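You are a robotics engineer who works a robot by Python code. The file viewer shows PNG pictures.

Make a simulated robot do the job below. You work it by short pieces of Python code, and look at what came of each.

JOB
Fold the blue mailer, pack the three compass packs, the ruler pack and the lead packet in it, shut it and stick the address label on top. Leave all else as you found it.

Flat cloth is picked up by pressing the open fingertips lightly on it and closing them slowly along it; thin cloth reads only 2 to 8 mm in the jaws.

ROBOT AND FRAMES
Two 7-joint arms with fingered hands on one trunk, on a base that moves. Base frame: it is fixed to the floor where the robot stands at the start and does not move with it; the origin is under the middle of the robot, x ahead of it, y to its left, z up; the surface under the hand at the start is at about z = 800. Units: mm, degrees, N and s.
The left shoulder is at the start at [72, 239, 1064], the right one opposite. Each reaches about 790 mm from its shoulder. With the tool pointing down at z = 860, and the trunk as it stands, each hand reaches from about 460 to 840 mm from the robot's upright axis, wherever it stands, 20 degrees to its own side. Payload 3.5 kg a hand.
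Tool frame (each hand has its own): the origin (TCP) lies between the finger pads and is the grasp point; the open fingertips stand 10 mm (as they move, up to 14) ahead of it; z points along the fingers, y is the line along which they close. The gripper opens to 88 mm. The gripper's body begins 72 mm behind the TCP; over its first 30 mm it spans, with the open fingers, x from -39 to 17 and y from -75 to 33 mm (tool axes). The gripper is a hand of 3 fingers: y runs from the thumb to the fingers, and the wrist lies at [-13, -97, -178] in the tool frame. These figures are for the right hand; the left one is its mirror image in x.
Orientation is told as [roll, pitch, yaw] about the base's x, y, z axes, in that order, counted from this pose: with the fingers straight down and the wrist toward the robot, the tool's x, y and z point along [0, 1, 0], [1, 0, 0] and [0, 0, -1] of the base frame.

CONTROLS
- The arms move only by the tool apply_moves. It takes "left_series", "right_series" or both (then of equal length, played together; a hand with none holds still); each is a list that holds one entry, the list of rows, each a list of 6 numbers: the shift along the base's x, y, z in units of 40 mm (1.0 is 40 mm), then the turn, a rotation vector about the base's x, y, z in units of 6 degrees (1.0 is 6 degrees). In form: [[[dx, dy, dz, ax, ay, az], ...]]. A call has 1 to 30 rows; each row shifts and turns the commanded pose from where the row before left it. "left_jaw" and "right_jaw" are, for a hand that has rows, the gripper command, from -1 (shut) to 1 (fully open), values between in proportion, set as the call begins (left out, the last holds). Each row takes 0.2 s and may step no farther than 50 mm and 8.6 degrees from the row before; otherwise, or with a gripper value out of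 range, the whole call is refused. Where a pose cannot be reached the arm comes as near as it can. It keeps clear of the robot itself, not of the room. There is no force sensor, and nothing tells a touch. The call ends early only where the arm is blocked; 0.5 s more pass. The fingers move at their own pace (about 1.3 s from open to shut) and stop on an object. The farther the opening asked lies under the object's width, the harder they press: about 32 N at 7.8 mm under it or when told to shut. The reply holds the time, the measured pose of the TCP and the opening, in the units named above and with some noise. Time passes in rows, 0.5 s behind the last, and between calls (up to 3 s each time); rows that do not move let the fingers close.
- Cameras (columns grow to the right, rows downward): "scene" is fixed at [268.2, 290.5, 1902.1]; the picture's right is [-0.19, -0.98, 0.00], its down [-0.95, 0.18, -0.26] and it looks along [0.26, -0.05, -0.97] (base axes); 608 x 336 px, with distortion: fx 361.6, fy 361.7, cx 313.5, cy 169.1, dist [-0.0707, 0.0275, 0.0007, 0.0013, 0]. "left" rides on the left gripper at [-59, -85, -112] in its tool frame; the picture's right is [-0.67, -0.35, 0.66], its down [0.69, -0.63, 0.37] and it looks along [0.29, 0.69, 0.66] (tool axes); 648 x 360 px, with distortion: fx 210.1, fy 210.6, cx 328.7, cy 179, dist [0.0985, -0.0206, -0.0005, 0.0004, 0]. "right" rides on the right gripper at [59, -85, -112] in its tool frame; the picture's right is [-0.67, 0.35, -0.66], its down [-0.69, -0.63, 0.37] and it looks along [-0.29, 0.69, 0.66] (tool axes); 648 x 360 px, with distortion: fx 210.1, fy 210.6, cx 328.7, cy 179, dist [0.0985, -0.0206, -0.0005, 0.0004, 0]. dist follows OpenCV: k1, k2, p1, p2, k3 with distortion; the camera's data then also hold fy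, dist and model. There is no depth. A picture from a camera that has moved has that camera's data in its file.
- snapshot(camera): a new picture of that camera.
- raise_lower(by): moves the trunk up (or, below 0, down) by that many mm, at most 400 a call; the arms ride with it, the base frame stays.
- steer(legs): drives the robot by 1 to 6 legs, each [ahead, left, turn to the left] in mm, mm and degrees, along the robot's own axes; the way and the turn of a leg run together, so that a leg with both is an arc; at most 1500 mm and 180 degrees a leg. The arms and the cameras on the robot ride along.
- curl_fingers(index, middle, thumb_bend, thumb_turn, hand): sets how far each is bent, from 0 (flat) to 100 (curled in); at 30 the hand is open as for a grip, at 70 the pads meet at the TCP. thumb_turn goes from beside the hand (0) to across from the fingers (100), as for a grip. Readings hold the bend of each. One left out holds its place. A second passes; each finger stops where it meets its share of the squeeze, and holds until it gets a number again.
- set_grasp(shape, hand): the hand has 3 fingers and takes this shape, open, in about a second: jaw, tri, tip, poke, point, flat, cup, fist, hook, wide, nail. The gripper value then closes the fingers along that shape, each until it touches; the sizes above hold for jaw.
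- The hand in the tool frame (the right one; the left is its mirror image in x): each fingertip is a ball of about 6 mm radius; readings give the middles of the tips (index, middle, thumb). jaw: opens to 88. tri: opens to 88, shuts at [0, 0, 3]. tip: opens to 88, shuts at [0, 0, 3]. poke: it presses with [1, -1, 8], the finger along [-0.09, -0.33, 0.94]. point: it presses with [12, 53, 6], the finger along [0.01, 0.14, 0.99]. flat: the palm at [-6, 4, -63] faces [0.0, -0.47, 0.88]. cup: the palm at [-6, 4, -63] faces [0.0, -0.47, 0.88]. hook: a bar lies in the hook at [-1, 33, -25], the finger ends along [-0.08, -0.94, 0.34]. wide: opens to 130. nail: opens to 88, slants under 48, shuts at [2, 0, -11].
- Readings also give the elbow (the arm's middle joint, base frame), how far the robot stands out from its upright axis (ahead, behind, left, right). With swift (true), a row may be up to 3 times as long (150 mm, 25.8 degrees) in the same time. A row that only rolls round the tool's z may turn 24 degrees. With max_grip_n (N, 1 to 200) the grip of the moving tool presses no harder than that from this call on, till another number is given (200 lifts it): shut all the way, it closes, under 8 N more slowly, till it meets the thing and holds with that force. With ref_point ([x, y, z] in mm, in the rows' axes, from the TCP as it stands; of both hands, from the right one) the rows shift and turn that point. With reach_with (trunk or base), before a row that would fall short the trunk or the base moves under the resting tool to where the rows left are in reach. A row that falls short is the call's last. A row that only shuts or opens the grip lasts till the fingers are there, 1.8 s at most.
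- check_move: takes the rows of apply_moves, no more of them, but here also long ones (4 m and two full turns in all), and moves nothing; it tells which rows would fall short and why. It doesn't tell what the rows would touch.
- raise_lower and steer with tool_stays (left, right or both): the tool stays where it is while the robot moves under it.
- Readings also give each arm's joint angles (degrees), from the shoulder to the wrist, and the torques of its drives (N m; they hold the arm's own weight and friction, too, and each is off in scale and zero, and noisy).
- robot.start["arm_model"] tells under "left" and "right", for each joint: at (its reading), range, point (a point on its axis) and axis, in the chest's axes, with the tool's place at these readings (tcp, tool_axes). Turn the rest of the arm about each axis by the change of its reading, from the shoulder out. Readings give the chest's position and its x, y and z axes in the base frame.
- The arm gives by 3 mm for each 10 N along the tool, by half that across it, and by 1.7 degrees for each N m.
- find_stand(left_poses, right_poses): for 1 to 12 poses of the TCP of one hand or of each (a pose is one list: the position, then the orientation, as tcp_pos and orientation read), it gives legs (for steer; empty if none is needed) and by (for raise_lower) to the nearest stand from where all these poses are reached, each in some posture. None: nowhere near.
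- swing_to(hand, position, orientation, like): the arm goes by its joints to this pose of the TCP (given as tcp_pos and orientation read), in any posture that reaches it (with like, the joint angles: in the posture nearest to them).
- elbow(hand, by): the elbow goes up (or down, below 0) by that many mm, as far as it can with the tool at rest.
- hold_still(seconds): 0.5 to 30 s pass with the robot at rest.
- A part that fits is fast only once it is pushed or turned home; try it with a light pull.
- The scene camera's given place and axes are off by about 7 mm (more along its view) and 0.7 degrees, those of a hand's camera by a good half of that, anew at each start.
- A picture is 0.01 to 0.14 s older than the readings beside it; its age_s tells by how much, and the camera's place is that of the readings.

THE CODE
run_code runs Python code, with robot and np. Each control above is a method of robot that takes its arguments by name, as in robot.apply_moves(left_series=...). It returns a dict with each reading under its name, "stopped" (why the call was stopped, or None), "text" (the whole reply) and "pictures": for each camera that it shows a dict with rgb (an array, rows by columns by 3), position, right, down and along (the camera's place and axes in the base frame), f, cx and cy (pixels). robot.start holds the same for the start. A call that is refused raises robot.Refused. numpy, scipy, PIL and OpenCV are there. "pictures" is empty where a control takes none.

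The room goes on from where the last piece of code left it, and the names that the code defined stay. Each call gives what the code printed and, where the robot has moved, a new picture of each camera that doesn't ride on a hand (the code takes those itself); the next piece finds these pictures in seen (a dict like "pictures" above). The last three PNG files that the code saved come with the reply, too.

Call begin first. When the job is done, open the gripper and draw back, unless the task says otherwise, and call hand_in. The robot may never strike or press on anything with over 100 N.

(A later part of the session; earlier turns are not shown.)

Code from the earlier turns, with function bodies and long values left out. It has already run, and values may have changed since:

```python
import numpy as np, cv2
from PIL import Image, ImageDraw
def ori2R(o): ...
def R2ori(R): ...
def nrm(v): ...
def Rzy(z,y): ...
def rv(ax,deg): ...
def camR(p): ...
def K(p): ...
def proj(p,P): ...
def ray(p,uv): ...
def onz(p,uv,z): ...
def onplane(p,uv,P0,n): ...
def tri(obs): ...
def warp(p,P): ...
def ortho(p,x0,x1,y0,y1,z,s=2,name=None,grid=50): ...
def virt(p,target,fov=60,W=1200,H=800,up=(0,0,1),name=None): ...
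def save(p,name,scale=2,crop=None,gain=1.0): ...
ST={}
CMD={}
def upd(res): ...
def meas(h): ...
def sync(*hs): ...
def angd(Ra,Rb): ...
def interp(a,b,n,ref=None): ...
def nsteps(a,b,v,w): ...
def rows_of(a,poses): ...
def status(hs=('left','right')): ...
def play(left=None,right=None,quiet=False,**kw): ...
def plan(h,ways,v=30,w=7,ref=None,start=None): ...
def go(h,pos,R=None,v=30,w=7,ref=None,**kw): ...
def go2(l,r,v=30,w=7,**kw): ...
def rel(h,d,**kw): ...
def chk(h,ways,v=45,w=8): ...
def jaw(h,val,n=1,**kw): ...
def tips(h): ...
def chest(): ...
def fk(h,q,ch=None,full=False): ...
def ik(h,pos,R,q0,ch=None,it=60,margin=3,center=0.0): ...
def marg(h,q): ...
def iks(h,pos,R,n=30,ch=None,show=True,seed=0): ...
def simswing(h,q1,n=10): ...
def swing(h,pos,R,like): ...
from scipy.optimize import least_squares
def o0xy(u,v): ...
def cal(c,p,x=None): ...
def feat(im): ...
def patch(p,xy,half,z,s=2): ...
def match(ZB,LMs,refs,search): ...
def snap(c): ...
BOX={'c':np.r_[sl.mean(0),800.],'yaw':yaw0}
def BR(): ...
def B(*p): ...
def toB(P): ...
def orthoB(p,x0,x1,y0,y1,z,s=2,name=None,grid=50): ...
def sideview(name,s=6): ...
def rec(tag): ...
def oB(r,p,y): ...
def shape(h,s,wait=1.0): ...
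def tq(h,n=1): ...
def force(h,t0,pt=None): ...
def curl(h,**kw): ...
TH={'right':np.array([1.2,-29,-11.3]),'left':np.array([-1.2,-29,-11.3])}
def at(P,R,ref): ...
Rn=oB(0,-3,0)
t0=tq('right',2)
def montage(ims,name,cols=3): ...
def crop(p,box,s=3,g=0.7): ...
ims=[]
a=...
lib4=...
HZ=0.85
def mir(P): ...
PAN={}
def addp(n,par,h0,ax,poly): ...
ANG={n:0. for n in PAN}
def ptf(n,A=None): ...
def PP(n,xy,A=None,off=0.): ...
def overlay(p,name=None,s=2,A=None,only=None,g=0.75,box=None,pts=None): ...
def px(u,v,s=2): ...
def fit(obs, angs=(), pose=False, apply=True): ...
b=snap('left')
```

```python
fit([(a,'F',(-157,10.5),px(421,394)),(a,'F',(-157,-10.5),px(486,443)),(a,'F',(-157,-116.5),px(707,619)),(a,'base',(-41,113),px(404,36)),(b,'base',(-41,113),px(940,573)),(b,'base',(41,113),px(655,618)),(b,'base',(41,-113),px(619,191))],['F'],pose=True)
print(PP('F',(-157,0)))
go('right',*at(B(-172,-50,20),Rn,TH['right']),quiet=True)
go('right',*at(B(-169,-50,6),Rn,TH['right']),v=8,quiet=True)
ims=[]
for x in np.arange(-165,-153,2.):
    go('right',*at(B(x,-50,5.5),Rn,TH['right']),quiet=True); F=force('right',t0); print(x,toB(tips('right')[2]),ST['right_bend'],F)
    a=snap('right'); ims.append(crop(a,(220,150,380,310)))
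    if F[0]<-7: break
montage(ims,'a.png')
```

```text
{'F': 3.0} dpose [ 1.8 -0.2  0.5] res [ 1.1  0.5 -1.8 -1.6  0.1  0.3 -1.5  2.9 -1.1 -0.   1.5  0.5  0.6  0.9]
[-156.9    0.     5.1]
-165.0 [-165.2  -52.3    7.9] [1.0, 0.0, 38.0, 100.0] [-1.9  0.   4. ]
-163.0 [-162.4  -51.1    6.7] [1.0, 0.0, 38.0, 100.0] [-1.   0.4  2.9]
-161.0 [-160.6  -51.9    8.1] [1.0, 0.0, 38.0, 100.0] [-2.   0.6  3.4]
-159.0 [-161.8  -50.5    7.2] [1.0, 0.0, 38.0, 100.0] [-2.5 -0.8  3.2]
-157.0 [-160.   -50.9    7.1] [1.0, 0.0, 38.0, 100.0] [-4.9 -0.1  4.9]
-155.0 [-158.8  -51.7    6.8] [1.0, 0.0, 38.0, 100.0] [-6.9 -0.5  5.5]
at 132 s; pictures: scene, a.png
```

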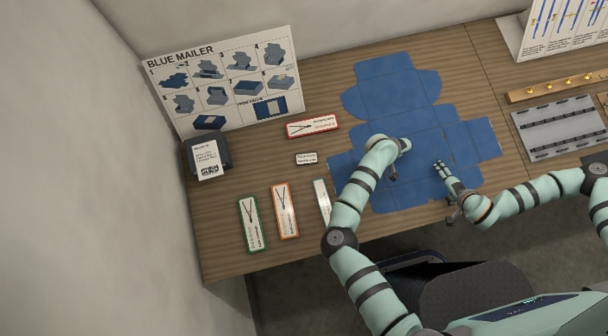

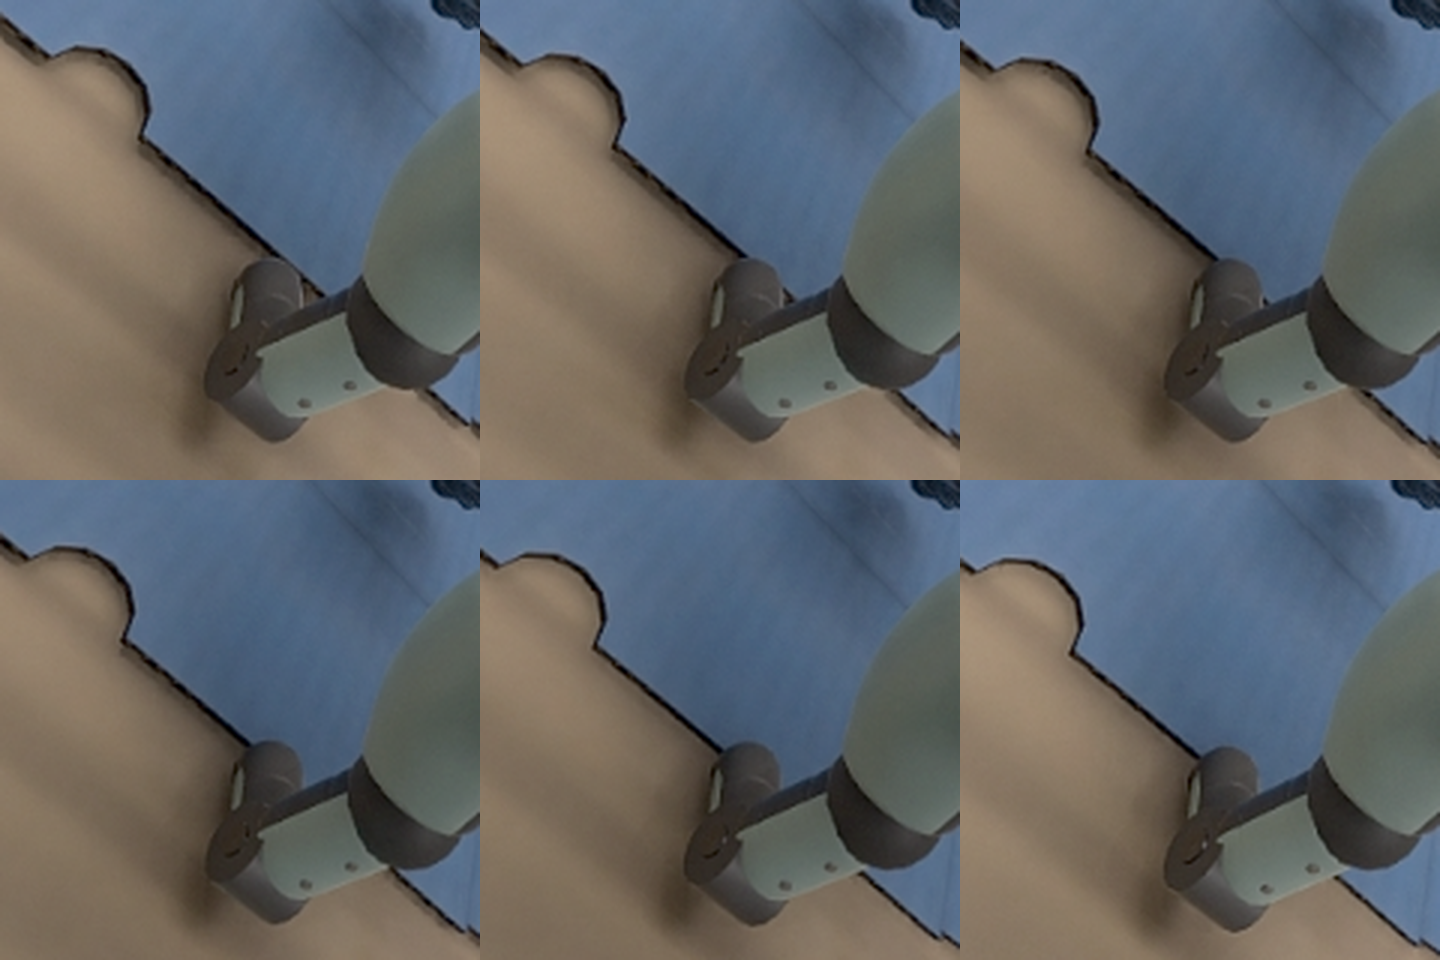

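```python
rel('left',[0,0,-3],quiet=True)
NL={'right':np.array([1.2,-28,-5.5]),'left':np.array([-1.2,-28,-5.5])}
n0=toB(CMD['right'][0]+CMD['right'][1]@NL['right']); print(n0)
ims=[]
for dz,pit,dr in ((2,-6,0),(4.5,-13,0.5),(7,-20,1),(11,-28,1),(16,-32,1),(22,-35,1)):
    r=(-77.5-n0[0])-dr; x=-77.5-np.sqrt(r*r-(n0[2]+dz-HZ)**2)
    go('right',*at(B(x,-50,n0[2]+dz),oB(0,pit,0),NL['right']),w=4,quiet=True); F=force('right',t0); print(x,dz,toB(tips('right')[2]),ST['right_bend'],F)
    a=snap('right'); ims.append(crop(a,(220,150,380,310)))
montage(ims,'a.png'); overlay(a,'b.png');
```

```text
[-153.7  -50.    -0.2]
-153.69243706765815 2 [-158.8  -52.1    9.6] [1.0, 0.0, 38.0, 100.0] [-5.3 -0.2  1.3]
-153.12101671159544 4.5 [-160.4  -51.     7. ] [1.0, 0.0, 38.0, 100.0] [-5.   0.2 -0.8]
-152.46525108796575 7 [-158.8  -51.8   10. ] [1.0, 0.0, 38.0, 100.0] [-4.  -0.8 -2.3]
-152.04197873308985 11 [-159.1  -51.8   12.9] [1.0, 0.0, 38.0, 100.0] [-3.2  0.7 -3.6]
-151.20484208583417 16 [-154.   -52.1   20.5] [1.0, 0.0, 38.0, 100.0] [ 3.1  1.1 -2.1]
-149.73212810821622 22 [-153.3  -51.7   25.7] [1.0, 0.0, 38.0, 100.0] [ 4.   1.2 -3. ]
at 137 s; pictures: scene, a.png, b.png
```

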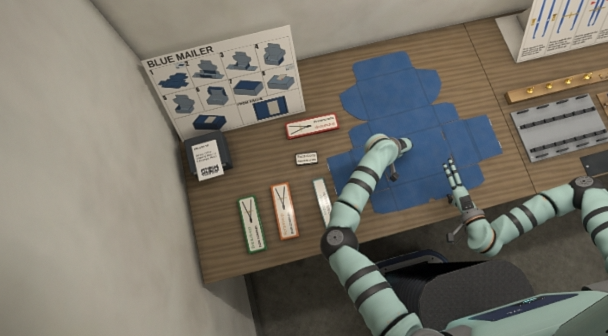

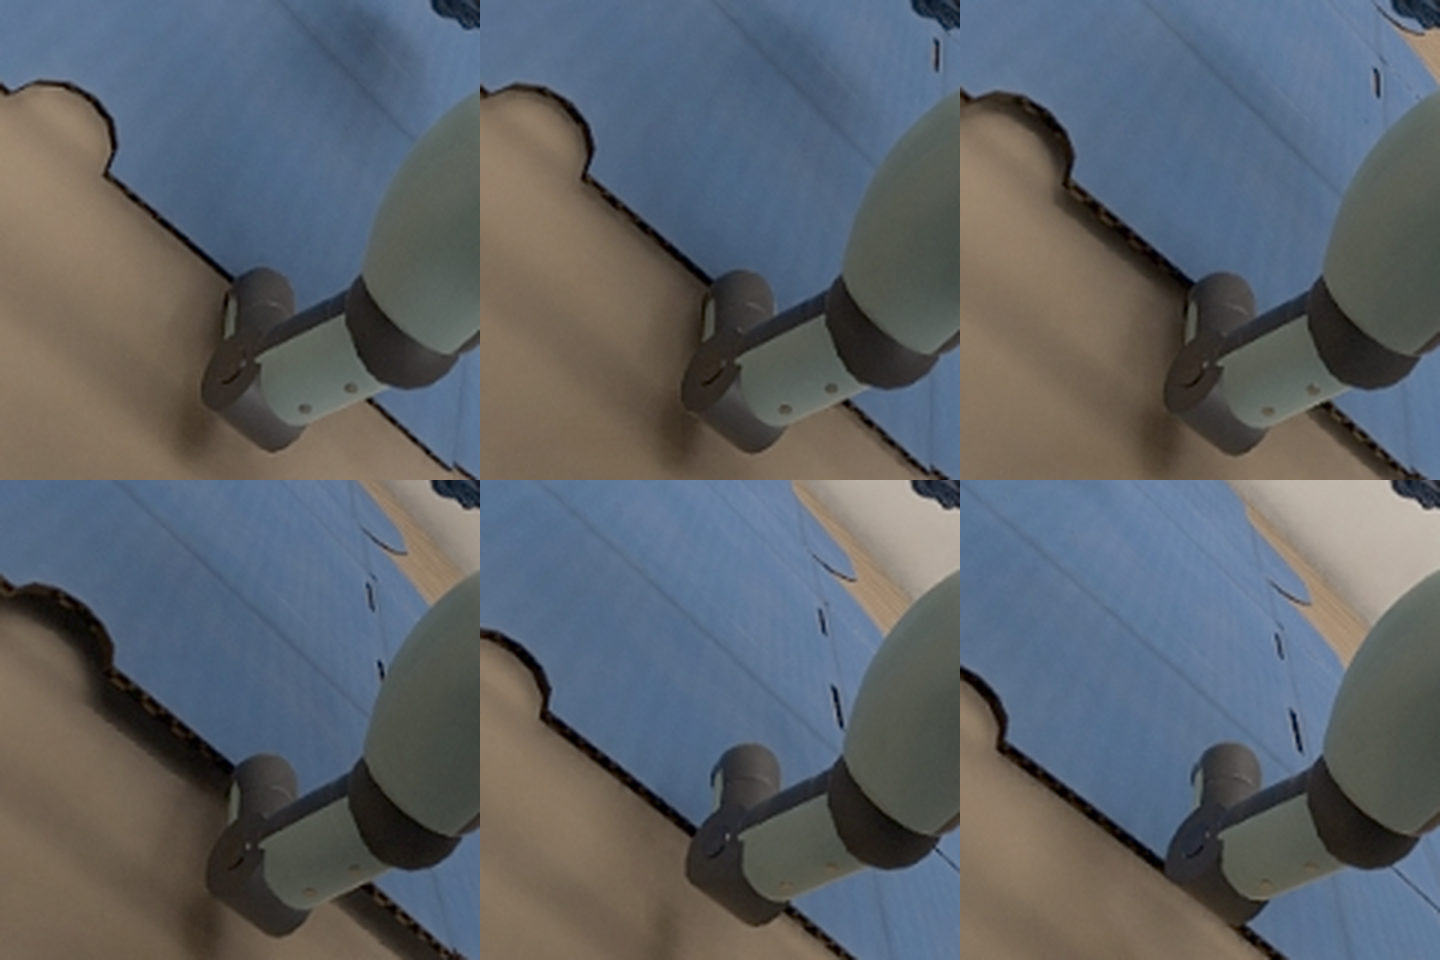

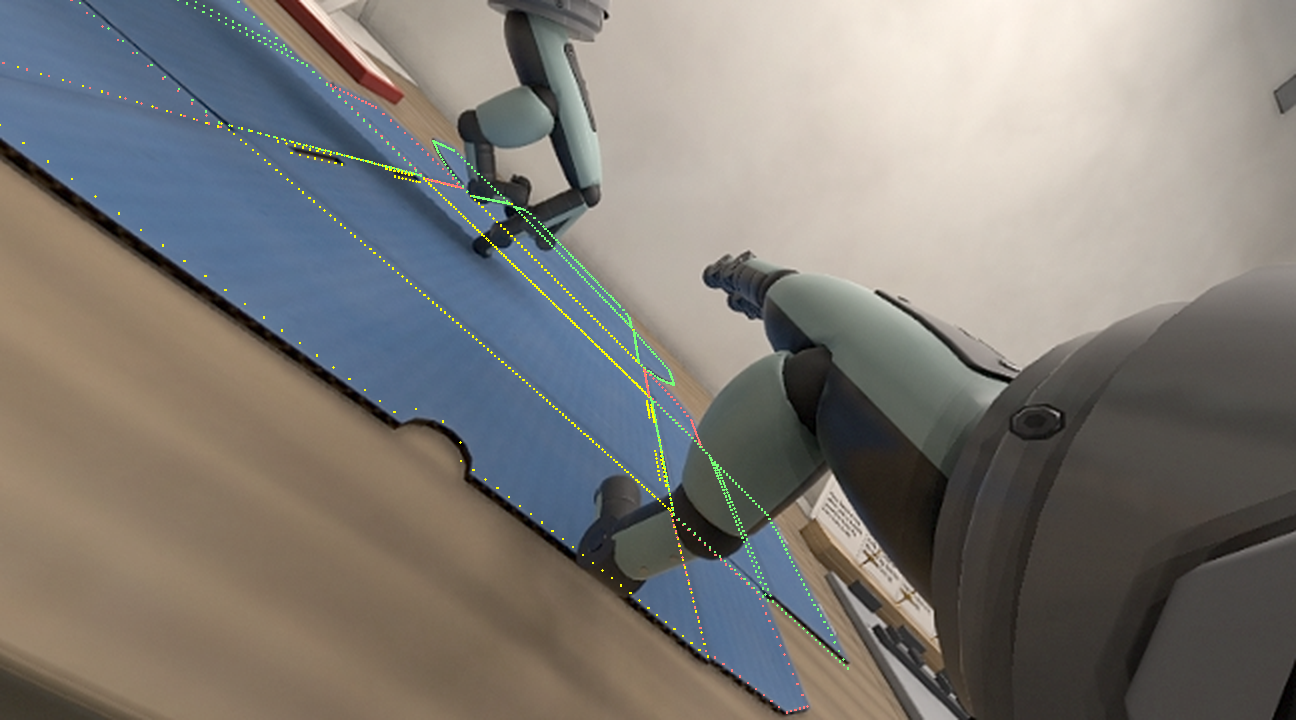

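```python
go('right',*at(B(-168,-50,20),Rn,NL['right']),quiet=True)
go('right',*at(B(-165,-50,0.5),Rn,NL['right']),v=8,quiet=True)
ims=[]
def look(tag=''):
    global a
    F=force('right',t0); print(tag,toB(tips('right')[2]),F); a=snap('right'); ims.append(crop(a,(220,150,380,310)))
go('right',*at(B(-153,-50,-0.5),Rn,NL['right']),v=3,quiet=True); look('push')
go('right',*at(B(-153,-50,5),oB(0,-8,0),NL['right']),v=1.5,quiet=True); look('l5')
go('right',*at(B(-152.7,-50,9),oB(0,-12,0),NL['right']),v=1.5,quiet=True); look('l9')
go('right',*at(B(-160,-50,9),oB(0,-12,0),NL['right']),v=2,quiet=True); look('back')
go('right',*at(B(-170,-50,9),oB(0,-12,0),NL['right']),v=5,quiet=True); look('back')
upd(robot.hold_still(seconds=2)); look('wait')
montage(ims,'a.png'); overlay(a,'b.png');
```

```text
push [-156.7  -50.1    7.9] [-4.3 -0.1  5.4]
l5 [-157.2  -51.3   10.6] [-1.5  0.3 -1.1]
l9 [-156.9  -49.5   14.8] [-2.9  0.8 -1.3]
back [-163.   -50.7   15. ] [ 0.4  0.4 -0.4]
back [-172.3  -51.1   13.9] [ 1.3  0.8 -1.6]
wait [-172.2  -51.1   13.9] [ 0.5  0.2 -1. ]
at 149 s; pictures: scene, a.png, b.png
```

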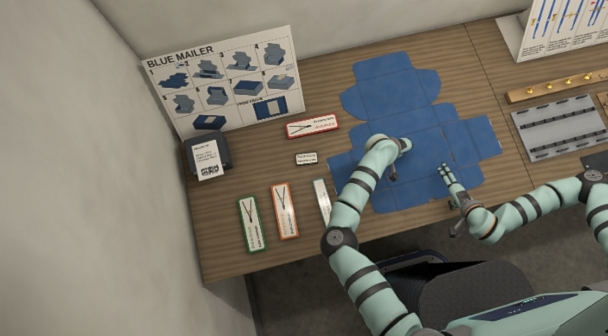

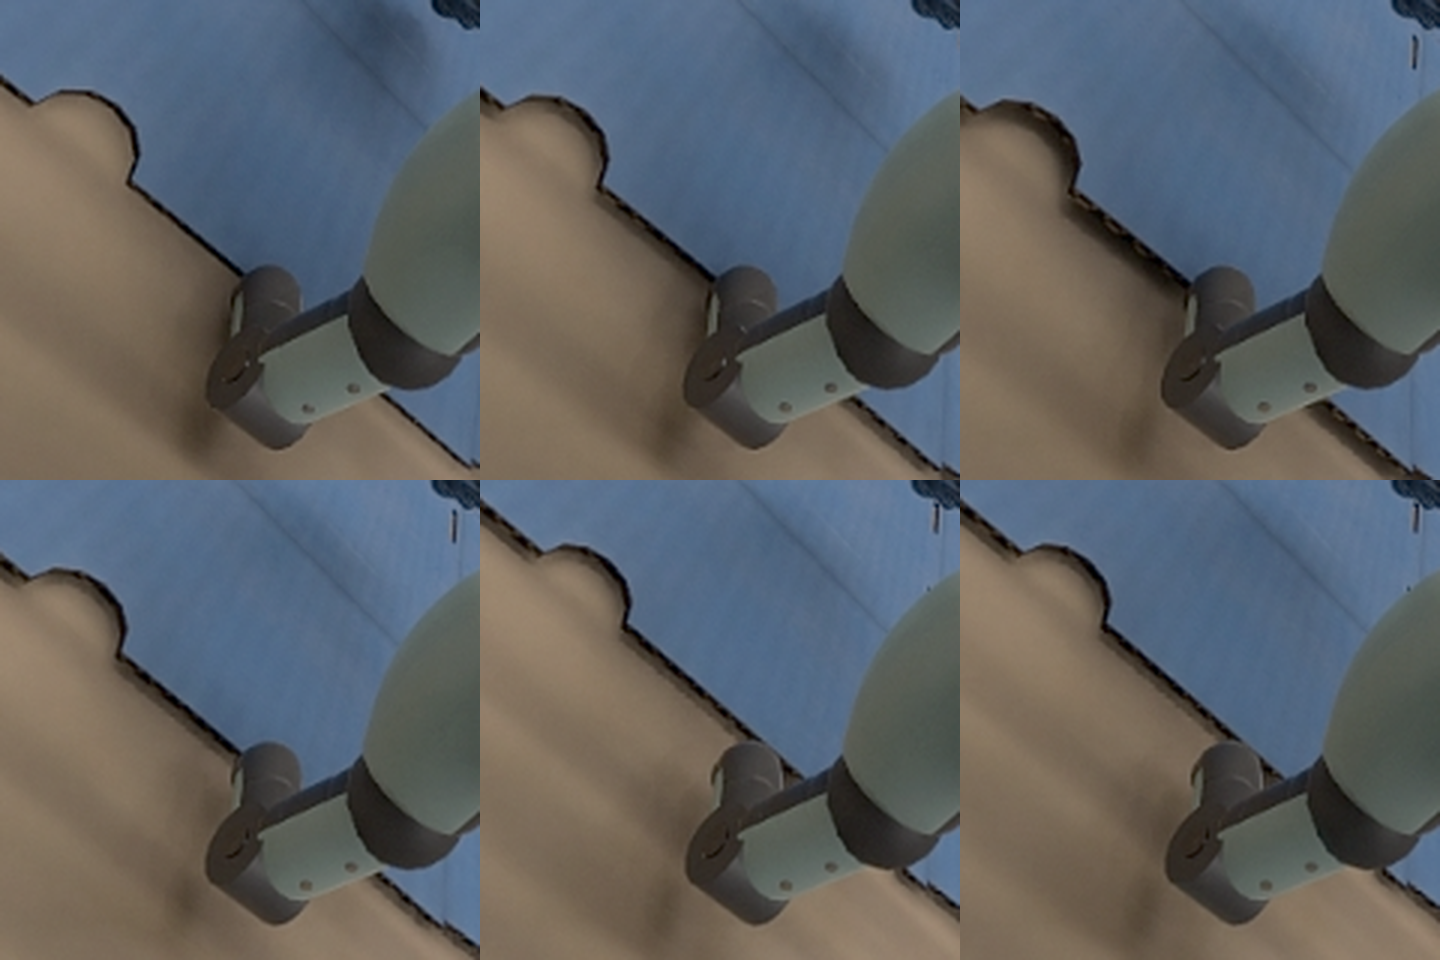

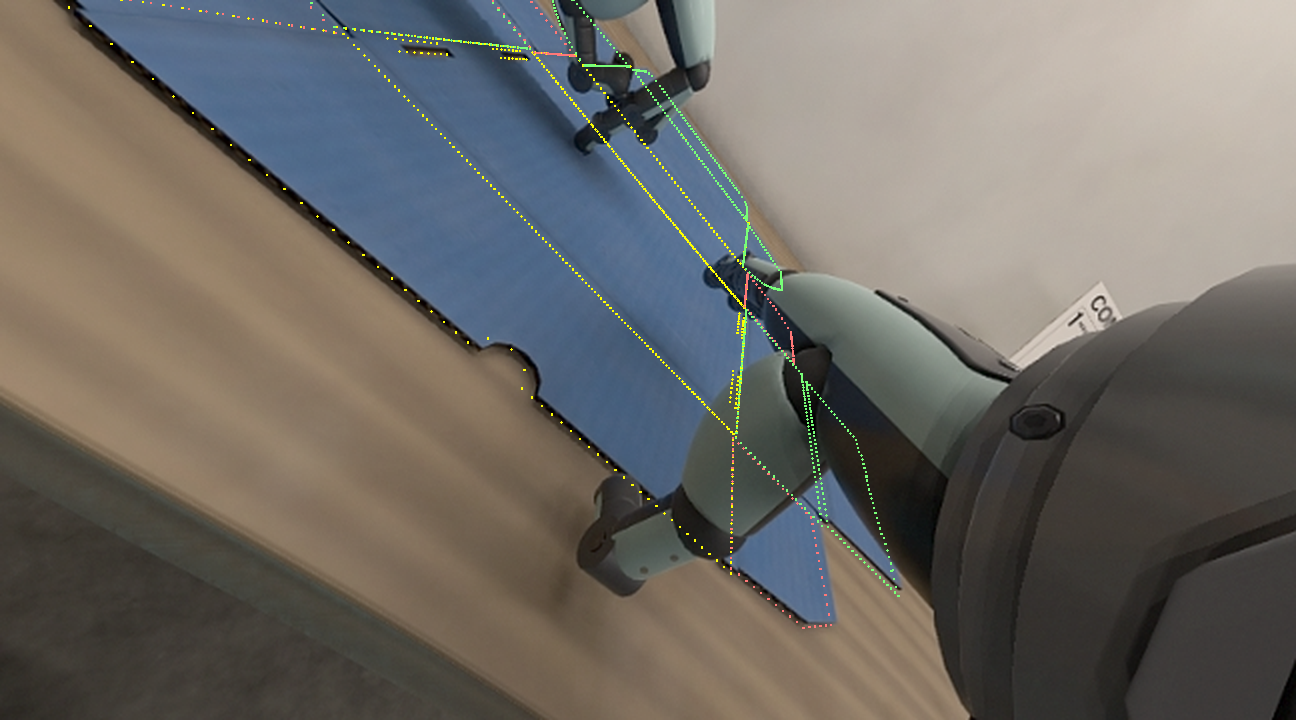

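```python
go('right',*at(B(-165,-50,0.5),Rn,NL['right']),v=8,quiet=True)
ims=[]
go('right',*at(B(-152.5,-50,-0.5),Rn,NL['right']),v=3,quiet=True); look('push')
go('right',*at(B(-152.3,-50,5),oB(0,-8,0),NL['right']),v=1.5,quiet=True)
def arcF(r,th,y=-50): return B(-77.5-r*np.cos(np.radians(th)),y,HZ+r*np.sin(np.radians(th)))
for th,pit in ((7,-10),(11,-10),(16,-8),(23,-5),(32,0)):
    go('right',*at(arcF(74.7,th),oB(0,pit,0),NL['right']),v=2,quiet=True); look(th)
montage(ims,'a.png'); overlay(a,'b.png');
```

```text
push [-157.1  -51.2    6.4] [-5.1  0.1  6.5]
7 [-156.6  -49.6   13. ] [-2.7  0.4 -1.5]
11 [-156.5  -50.8   17.2] [-4.6 -0.1 -1.6]
16 [-150.2  -51.7   24.8] [ 0.3  0.6 -0.6]
23 [-148.   -51.6   33.2] [-0.6 -0.3  0.2]
32 [-143.1  -51.3   45.3] [-0.7 -0.4  0.3]
at 160 s; pictures: scene, a.png, b.png
```

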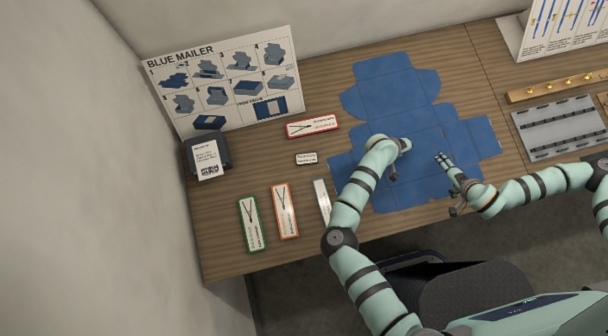

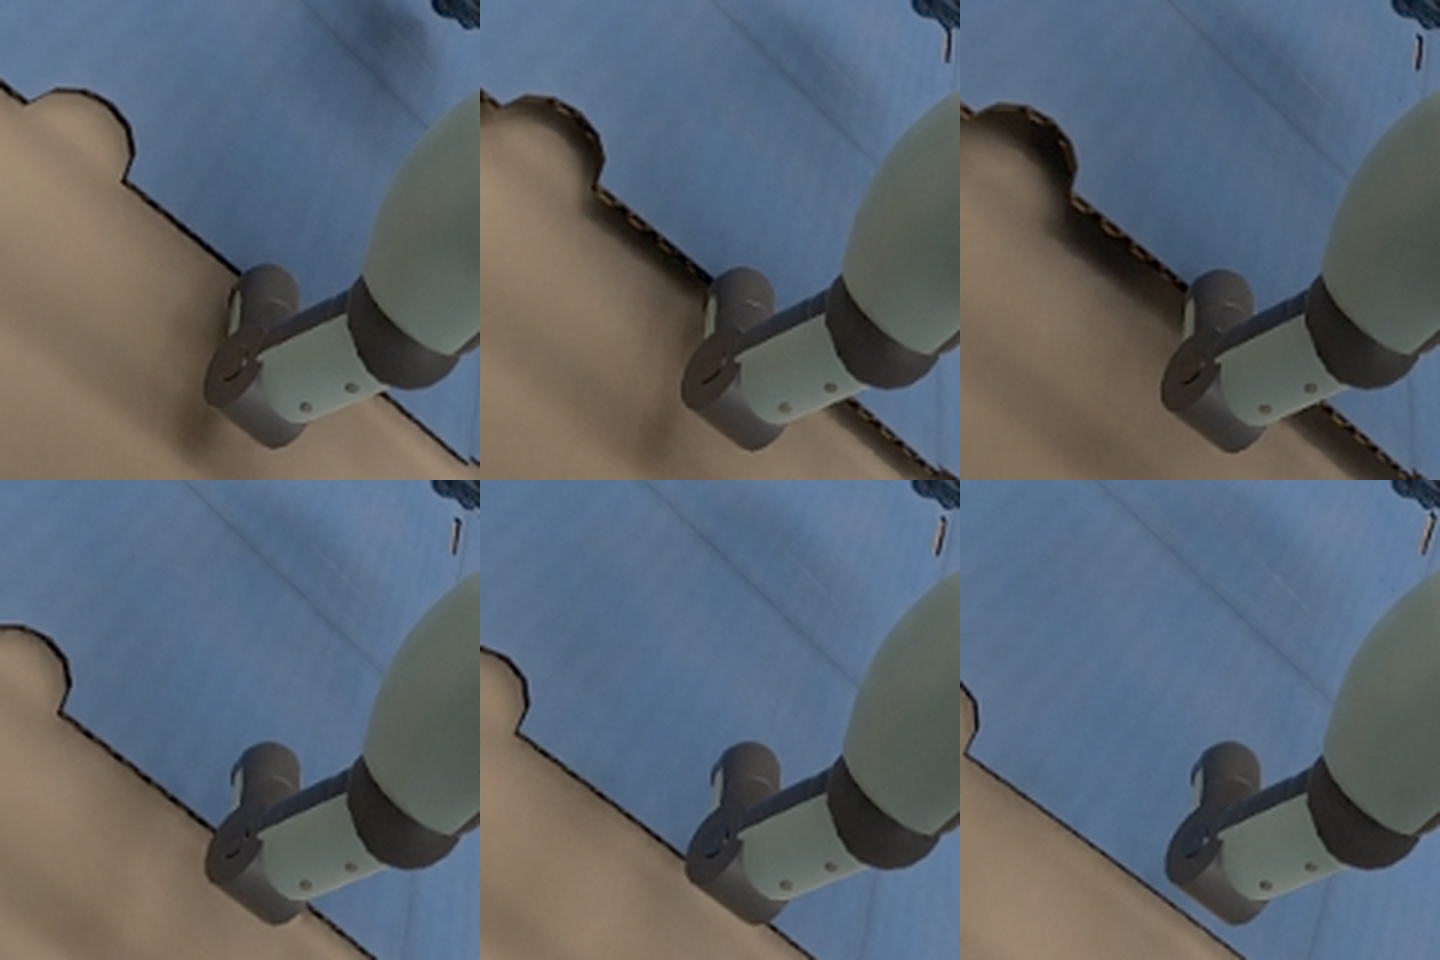

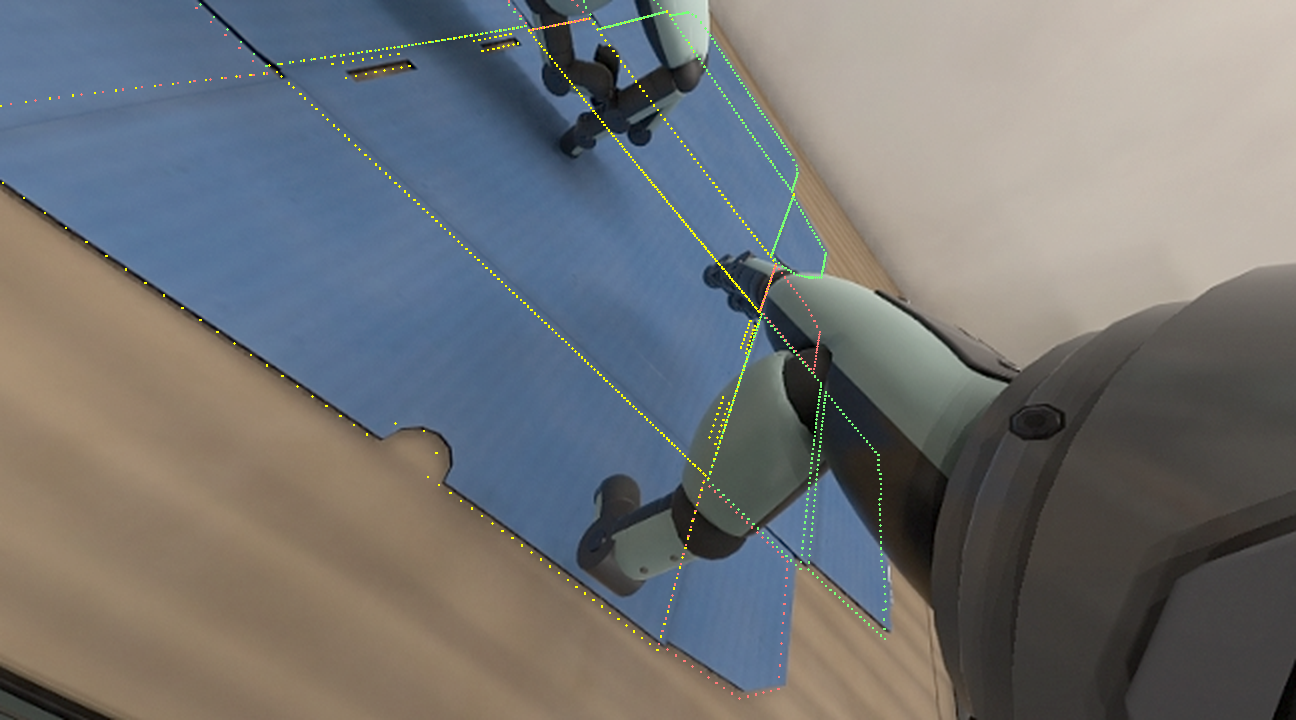

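```python
b=snap('left')
go('right',*at(B(-175,-50,60),Rn,NL['right']),quiet=True)
shape('right','jaw',0.5); curl('right',index=0,middle=0); upd(robot.hold_still(seconds=1)); print(ST['right_bend'],ST['right_fingertips'])
TJ={'right':np.array([0.2,-50,1.2]),'left':np.array([-0.2,-50,1.2])}
a=snap('right'); overlay(a,'a.png'); overlay(b,'b.png');
```

```text
right jaw [31.0, 30.0, 34.0, 97.0] [[5.5, 47.9, 2.6], [-8.9, 49.1, 3.0], [0.8, -51.5, 1.2]] 82.0
right [11.0, 0.0, 31.0, 99.0] [[8.6, 70.3, -9.4], [-10.1, 89.1, -16.2], [0.8, -51.5, 1.2]]
[0.0, 0.0, 31.0, 99.0] [[10.5, 78.8, -17.7], [-10.1, 89.1, -16.2], [0.5, -50.2, 1.0]]
at 164 s; pictures: scene, a.png, b.png
```

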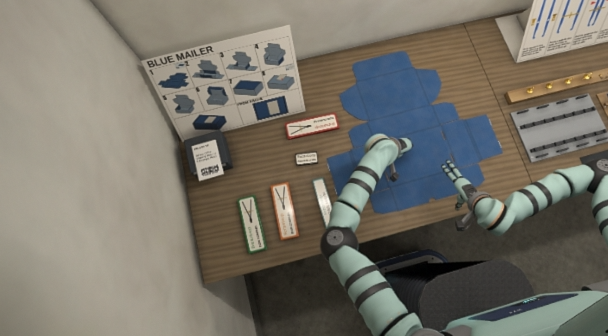

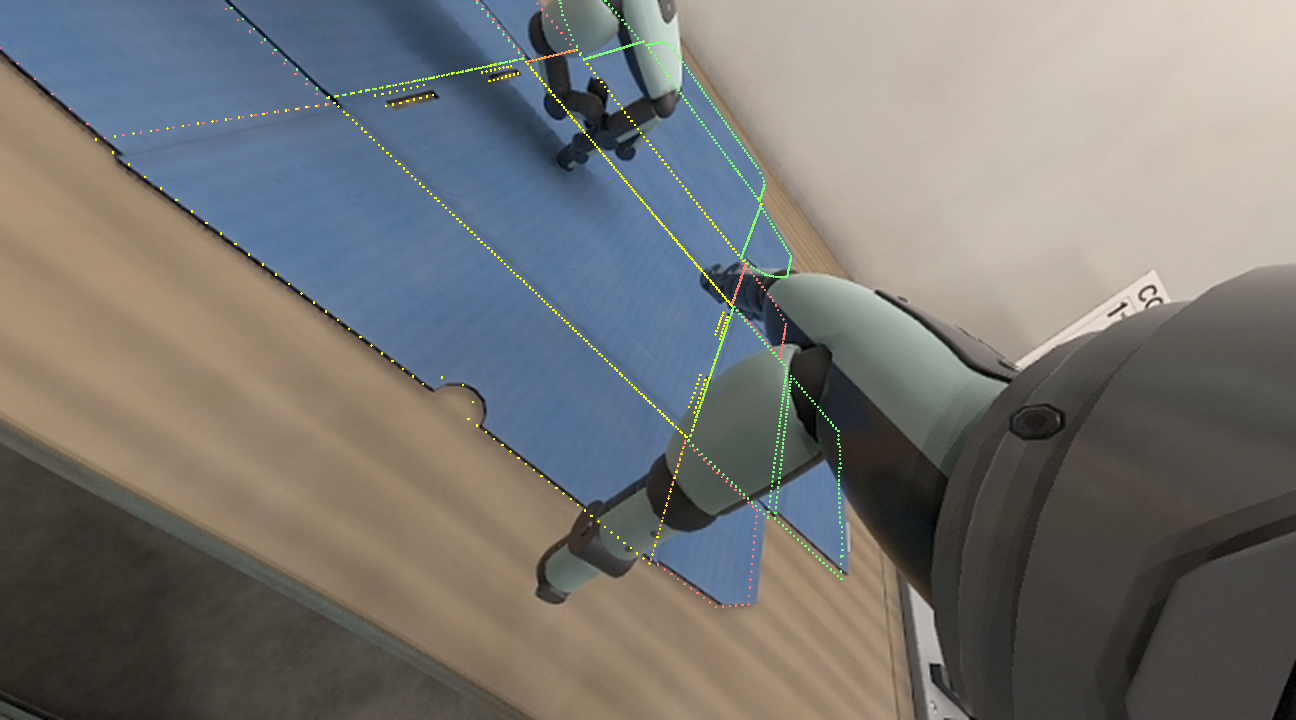

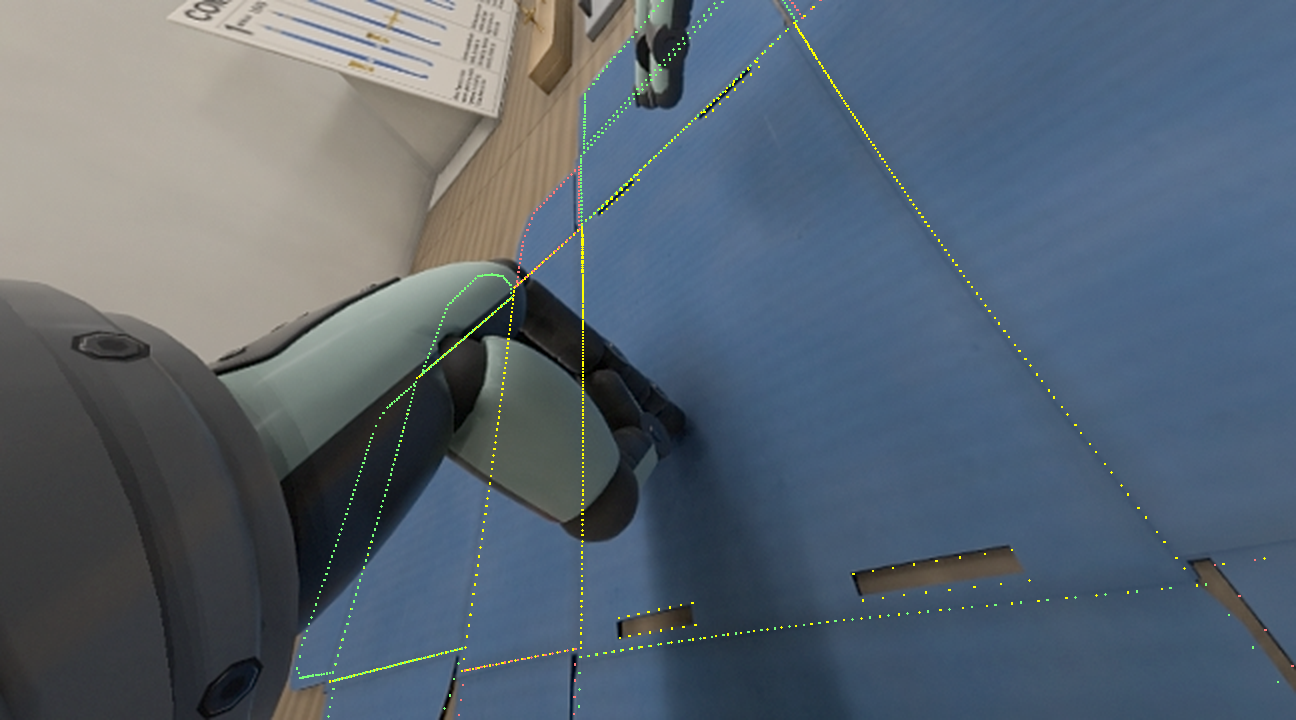

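```python
fit([(a,'F',(-157,10.5),px(434,389)),(a,'F',(-157,-10.5),px(481,426)),(a,'F',(-157,116.5),px(116,157)),(a,'base',(-41,113),px(412,98)),(a,'IR',(-71.5,-284),px(846,574)),(b,'base',(-41,113),px(938,570)),(b,'base',(41,113),px(655,619)),(b,'base',(41,-113),px(615,197)),(b,'base',(-41,-113),px(724,92))],['F'],pose=True)
Rp=oB(0,-8,0); Y=-25
go('right',*at(B(-167,Y,15),Rp,TJ['right']),quiet=True)
t0=tq('right',2)
for z in np.arange(9,1,-1.):
    go('right',*at(B(-167,Y,z),Rp,TJ['right']),quiet=True); F=force('right',t0); print(z,toB(tips('right')[2]),F)
    if F[2]>1.8: break
zc=z; ims=[]
for x in np.arange(-163,-150,2.):
    go('right',*at(B(x,Y,zc),Rp,TJ['right']),quiet=True); F=force('right',t0); print(x,toB(tips('right')[2]),ST['right_bend'],F)
    a=snap('right'); ims.append(crop(a,(190,190,350,350)))
    if F[0]<-6.5: break
montage(ims,'a.png')
```

```text
{'F': 2.2} dpose [ 1.6 -1.2  1.2] res [ 0.1  0.8 -0.9 -1.1 -2.8 -0.1 -2.   1.4 -1.4 -1.5 -3.3 -2.3  1.6 -0.1  0.6  1.   0.1  1.9]
9.0 [-167.5  -23.3   10.1] [ 0.4 -0.2 -0.4]
8.0 [-167.   -23.9    9. ] [-0.   0.2  0.2]
7.0 [-166.5  -24.3    7.9] [ 0.3  0.1 -0.3]
6.0 [-167.4  -24.8    7.3] [-0.3  0.   0.4]
5.0 [-167.2  -24.6    7. ] [0.1 0.2 0.6]
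4.0 [-167.2  -24.5    6.5] [-0.2 -0.1  1.8]
3.0 [-166.5  -26.2    5.1] [-0.4  0.5  3.7]
-163.0 [-165.2  -25.2    5.1] [0.0, 0.0, 28.0, 99.0] [-2.3 -0.5  3. ]
-161.0 [-162.6  -24.     5.3] [0.0, 0.0, 28.0, 99.0] [-2.   0.3  2.7]
-159.0 [-161.5  -25.1    6.7] [0.0, 0.0, 27.0, 99.0] [-2.6 -0.3  3.3]
-157.0 [-158.6  -25.3    6.1] [0.0, 0.0, 27.0, 99.0] [-3.7 -1.3  3.9]
-155.0 [-158.4  -23.8    5.8] [0.0, 0.0, 26.0, 99.0] [-3.9 -0.8  2.1]
-153.0 [-161.   -25.6    6.6] [0.0, 0.0, 25.0, 99.0] [-4.6 -0.5  2.7]
-151.0 [-157.   -23.8    5.6] [0.0, 0.0, 23.0, 99.0] [-5.9 -0.9  3.6]
at 173 s; pictures: scene, a.png
```

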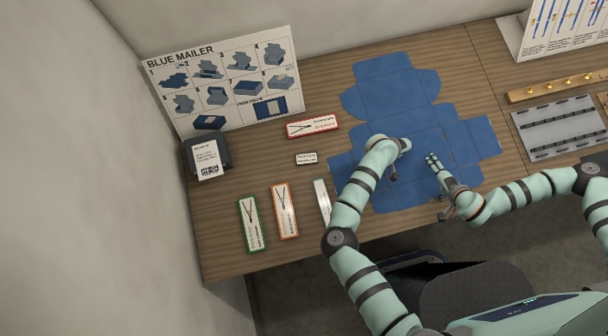

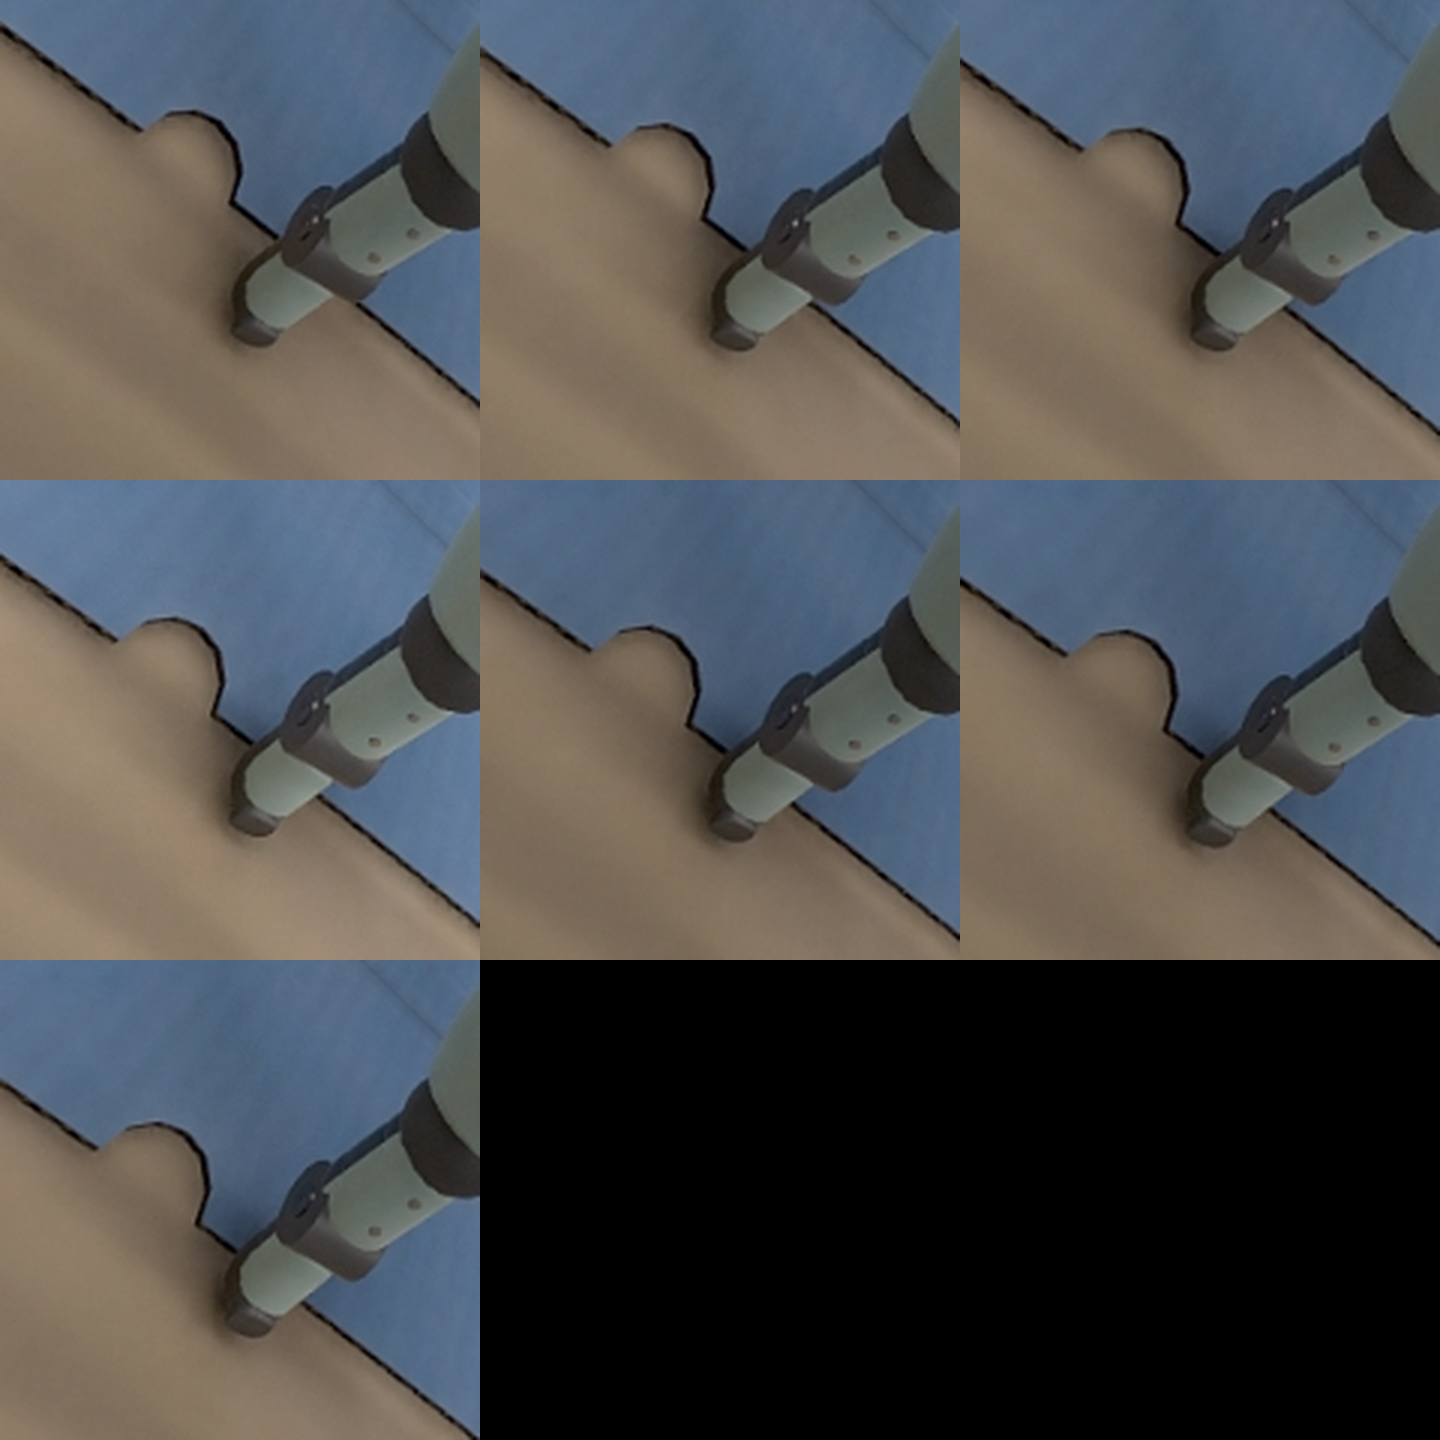

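```python
ims=[]
def look(tag='',box=(190,190,350,350)):
    global a
    F=force('right',t0); print(tag,toB(tips('right')[2]),ST['right_bend'],F); a=snap('right'); ims.append(crop(a,box))
for th,pit in ((5,-9),(8,-11),(12,-13),(17,-15),(24,-15),(32,-15)):
    go('right',*at(arcF(73.5,th,Y),oB(0,pit,0),TJ['right']),v=2,quiet=True); look(th)
montage(ims,'a.png'); overlay(a,'b.png');
```

```text
5 [-151.9  -24.9    8.9] [0.0, 0.0, 28.0, 99.0] [-1.7 -0.5  1.4]
8 [-152.   -25.    12.5] [0.0, 0.0, 31.0, 99.0] [-0.6 -0.2  0.8]
12 [-149.8  -25.9   17.5] [0.0, 0.0, 31.0, 99.0] [-1.2 -0.4  1. ]
17 [-149.3  -24.6   22.4] [0.0, 0.0, 31.0, 99.0] [-1.1 -0.2  0.7]
24 [-145.5  -24.8   31.2] [0.0, 0.0, 31.0, 99.0] [-0.2  0.3 -0. ]
32 [-141.3  -24.7   40.6] [0.0, 0.0, 31.0, 100.0] [-0.9 -0.2  1. ]
at 181 s; pictures: scene, a.png, b.png
```

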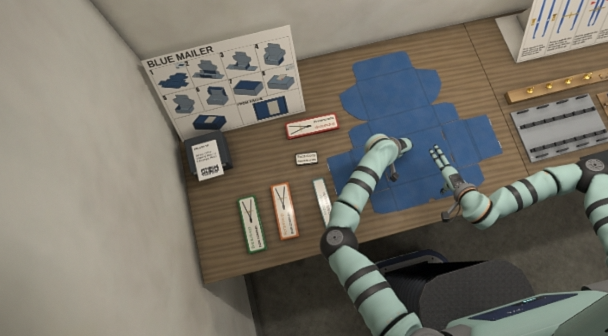

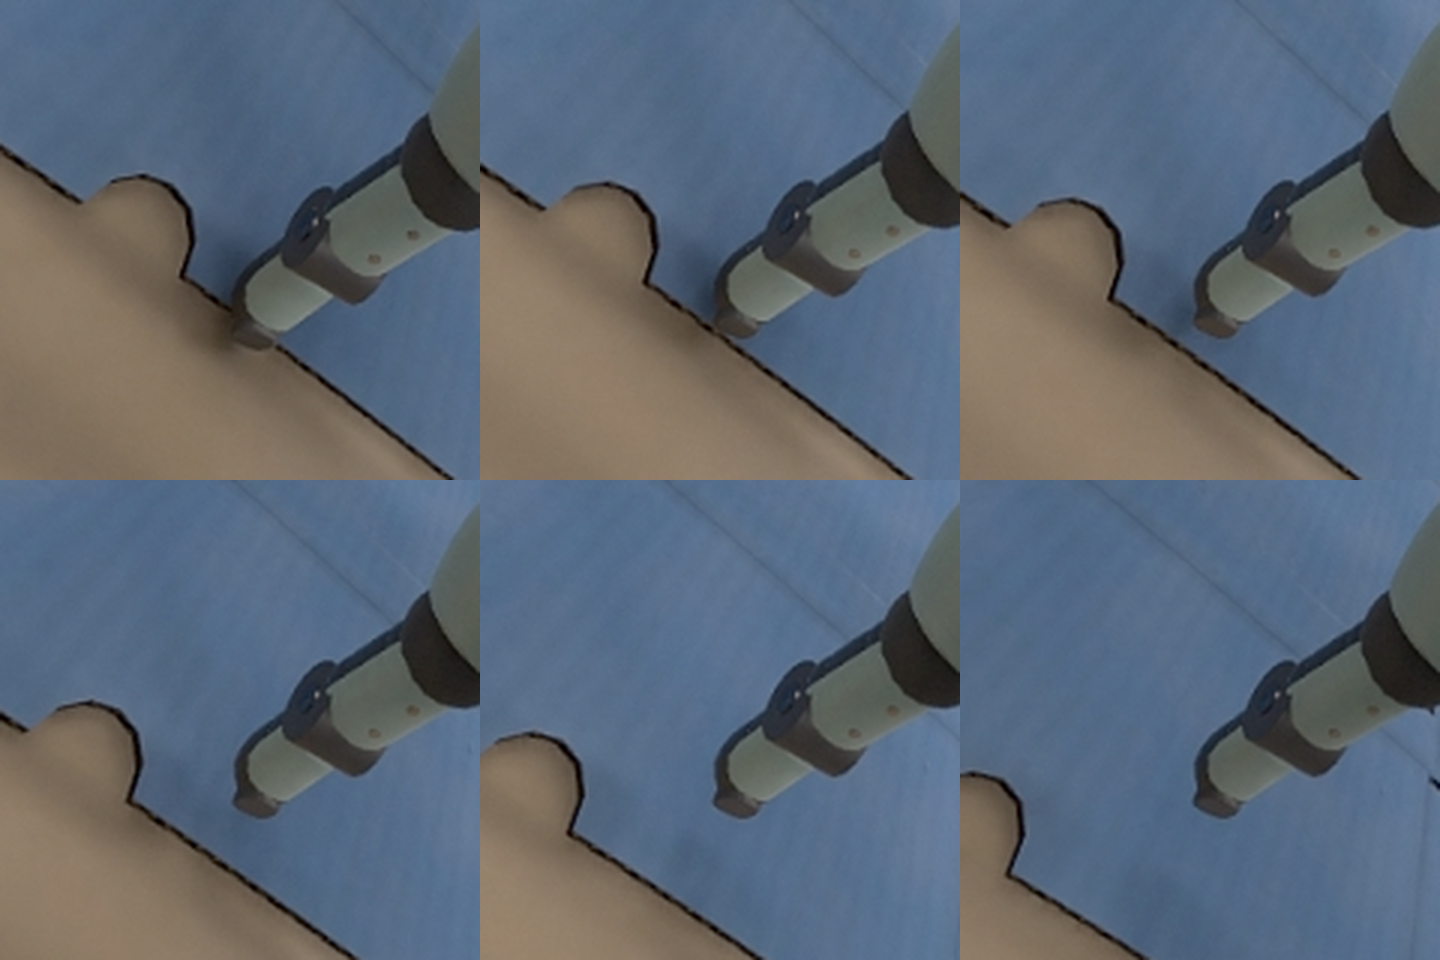

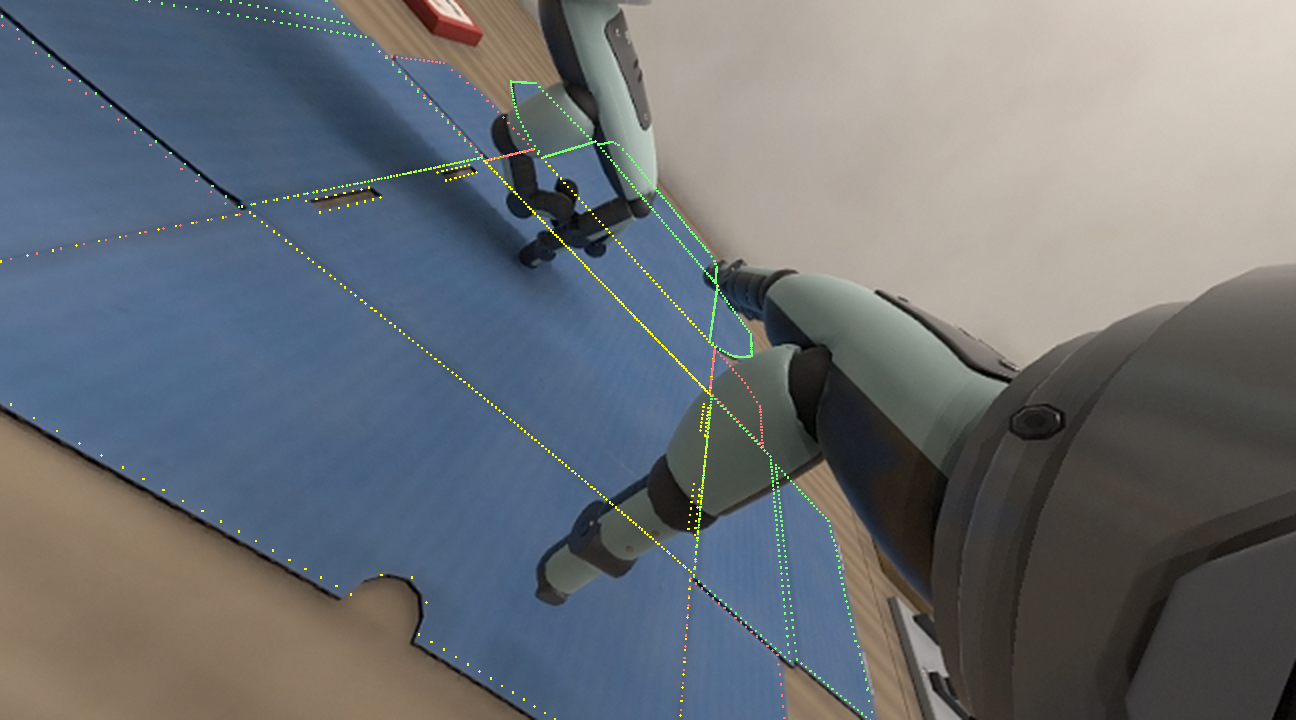

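```python
go('right',B(-110,-110,110),oB(0,0,20))
rel('left',[0,0,80])
shape('right','poke')
a=snap('right'); b=snap('left'); s=snap('scene')
ANG['F']=0
overlay(a,'a.png'); overlay(b,'b.png'); orthoB(s,-300,420,-400,450,0,1.5,'c.png');
```

```text
right pos [ 436.5 -217.   909.7] ori [ 0.1  0.  25.4] err [ 1.7 -0.5 -0.3] aerr [ 0.1  0.  -0.1] w 118.4 q [75, 63, -82, 129, 59, -73, 95]
left pos [546.8 -37.6 882.8] ori [ -0.3   0.  -66.1] err [0.2 1.2 0.3] aerr [-0.1  0.3  0.1] w 0.0 q [69, 38, -62, 78, 104, -61, -9]
right poke [71.0, 93.0, 100.0, 100.0] [[1.5, -1.0, 1.6], [-8.2, -3.2, -39.2], [5.3, -3.4, -34.1]] 0.0
at 186 s; pictures: scene, a.png, b.png, c.png
```

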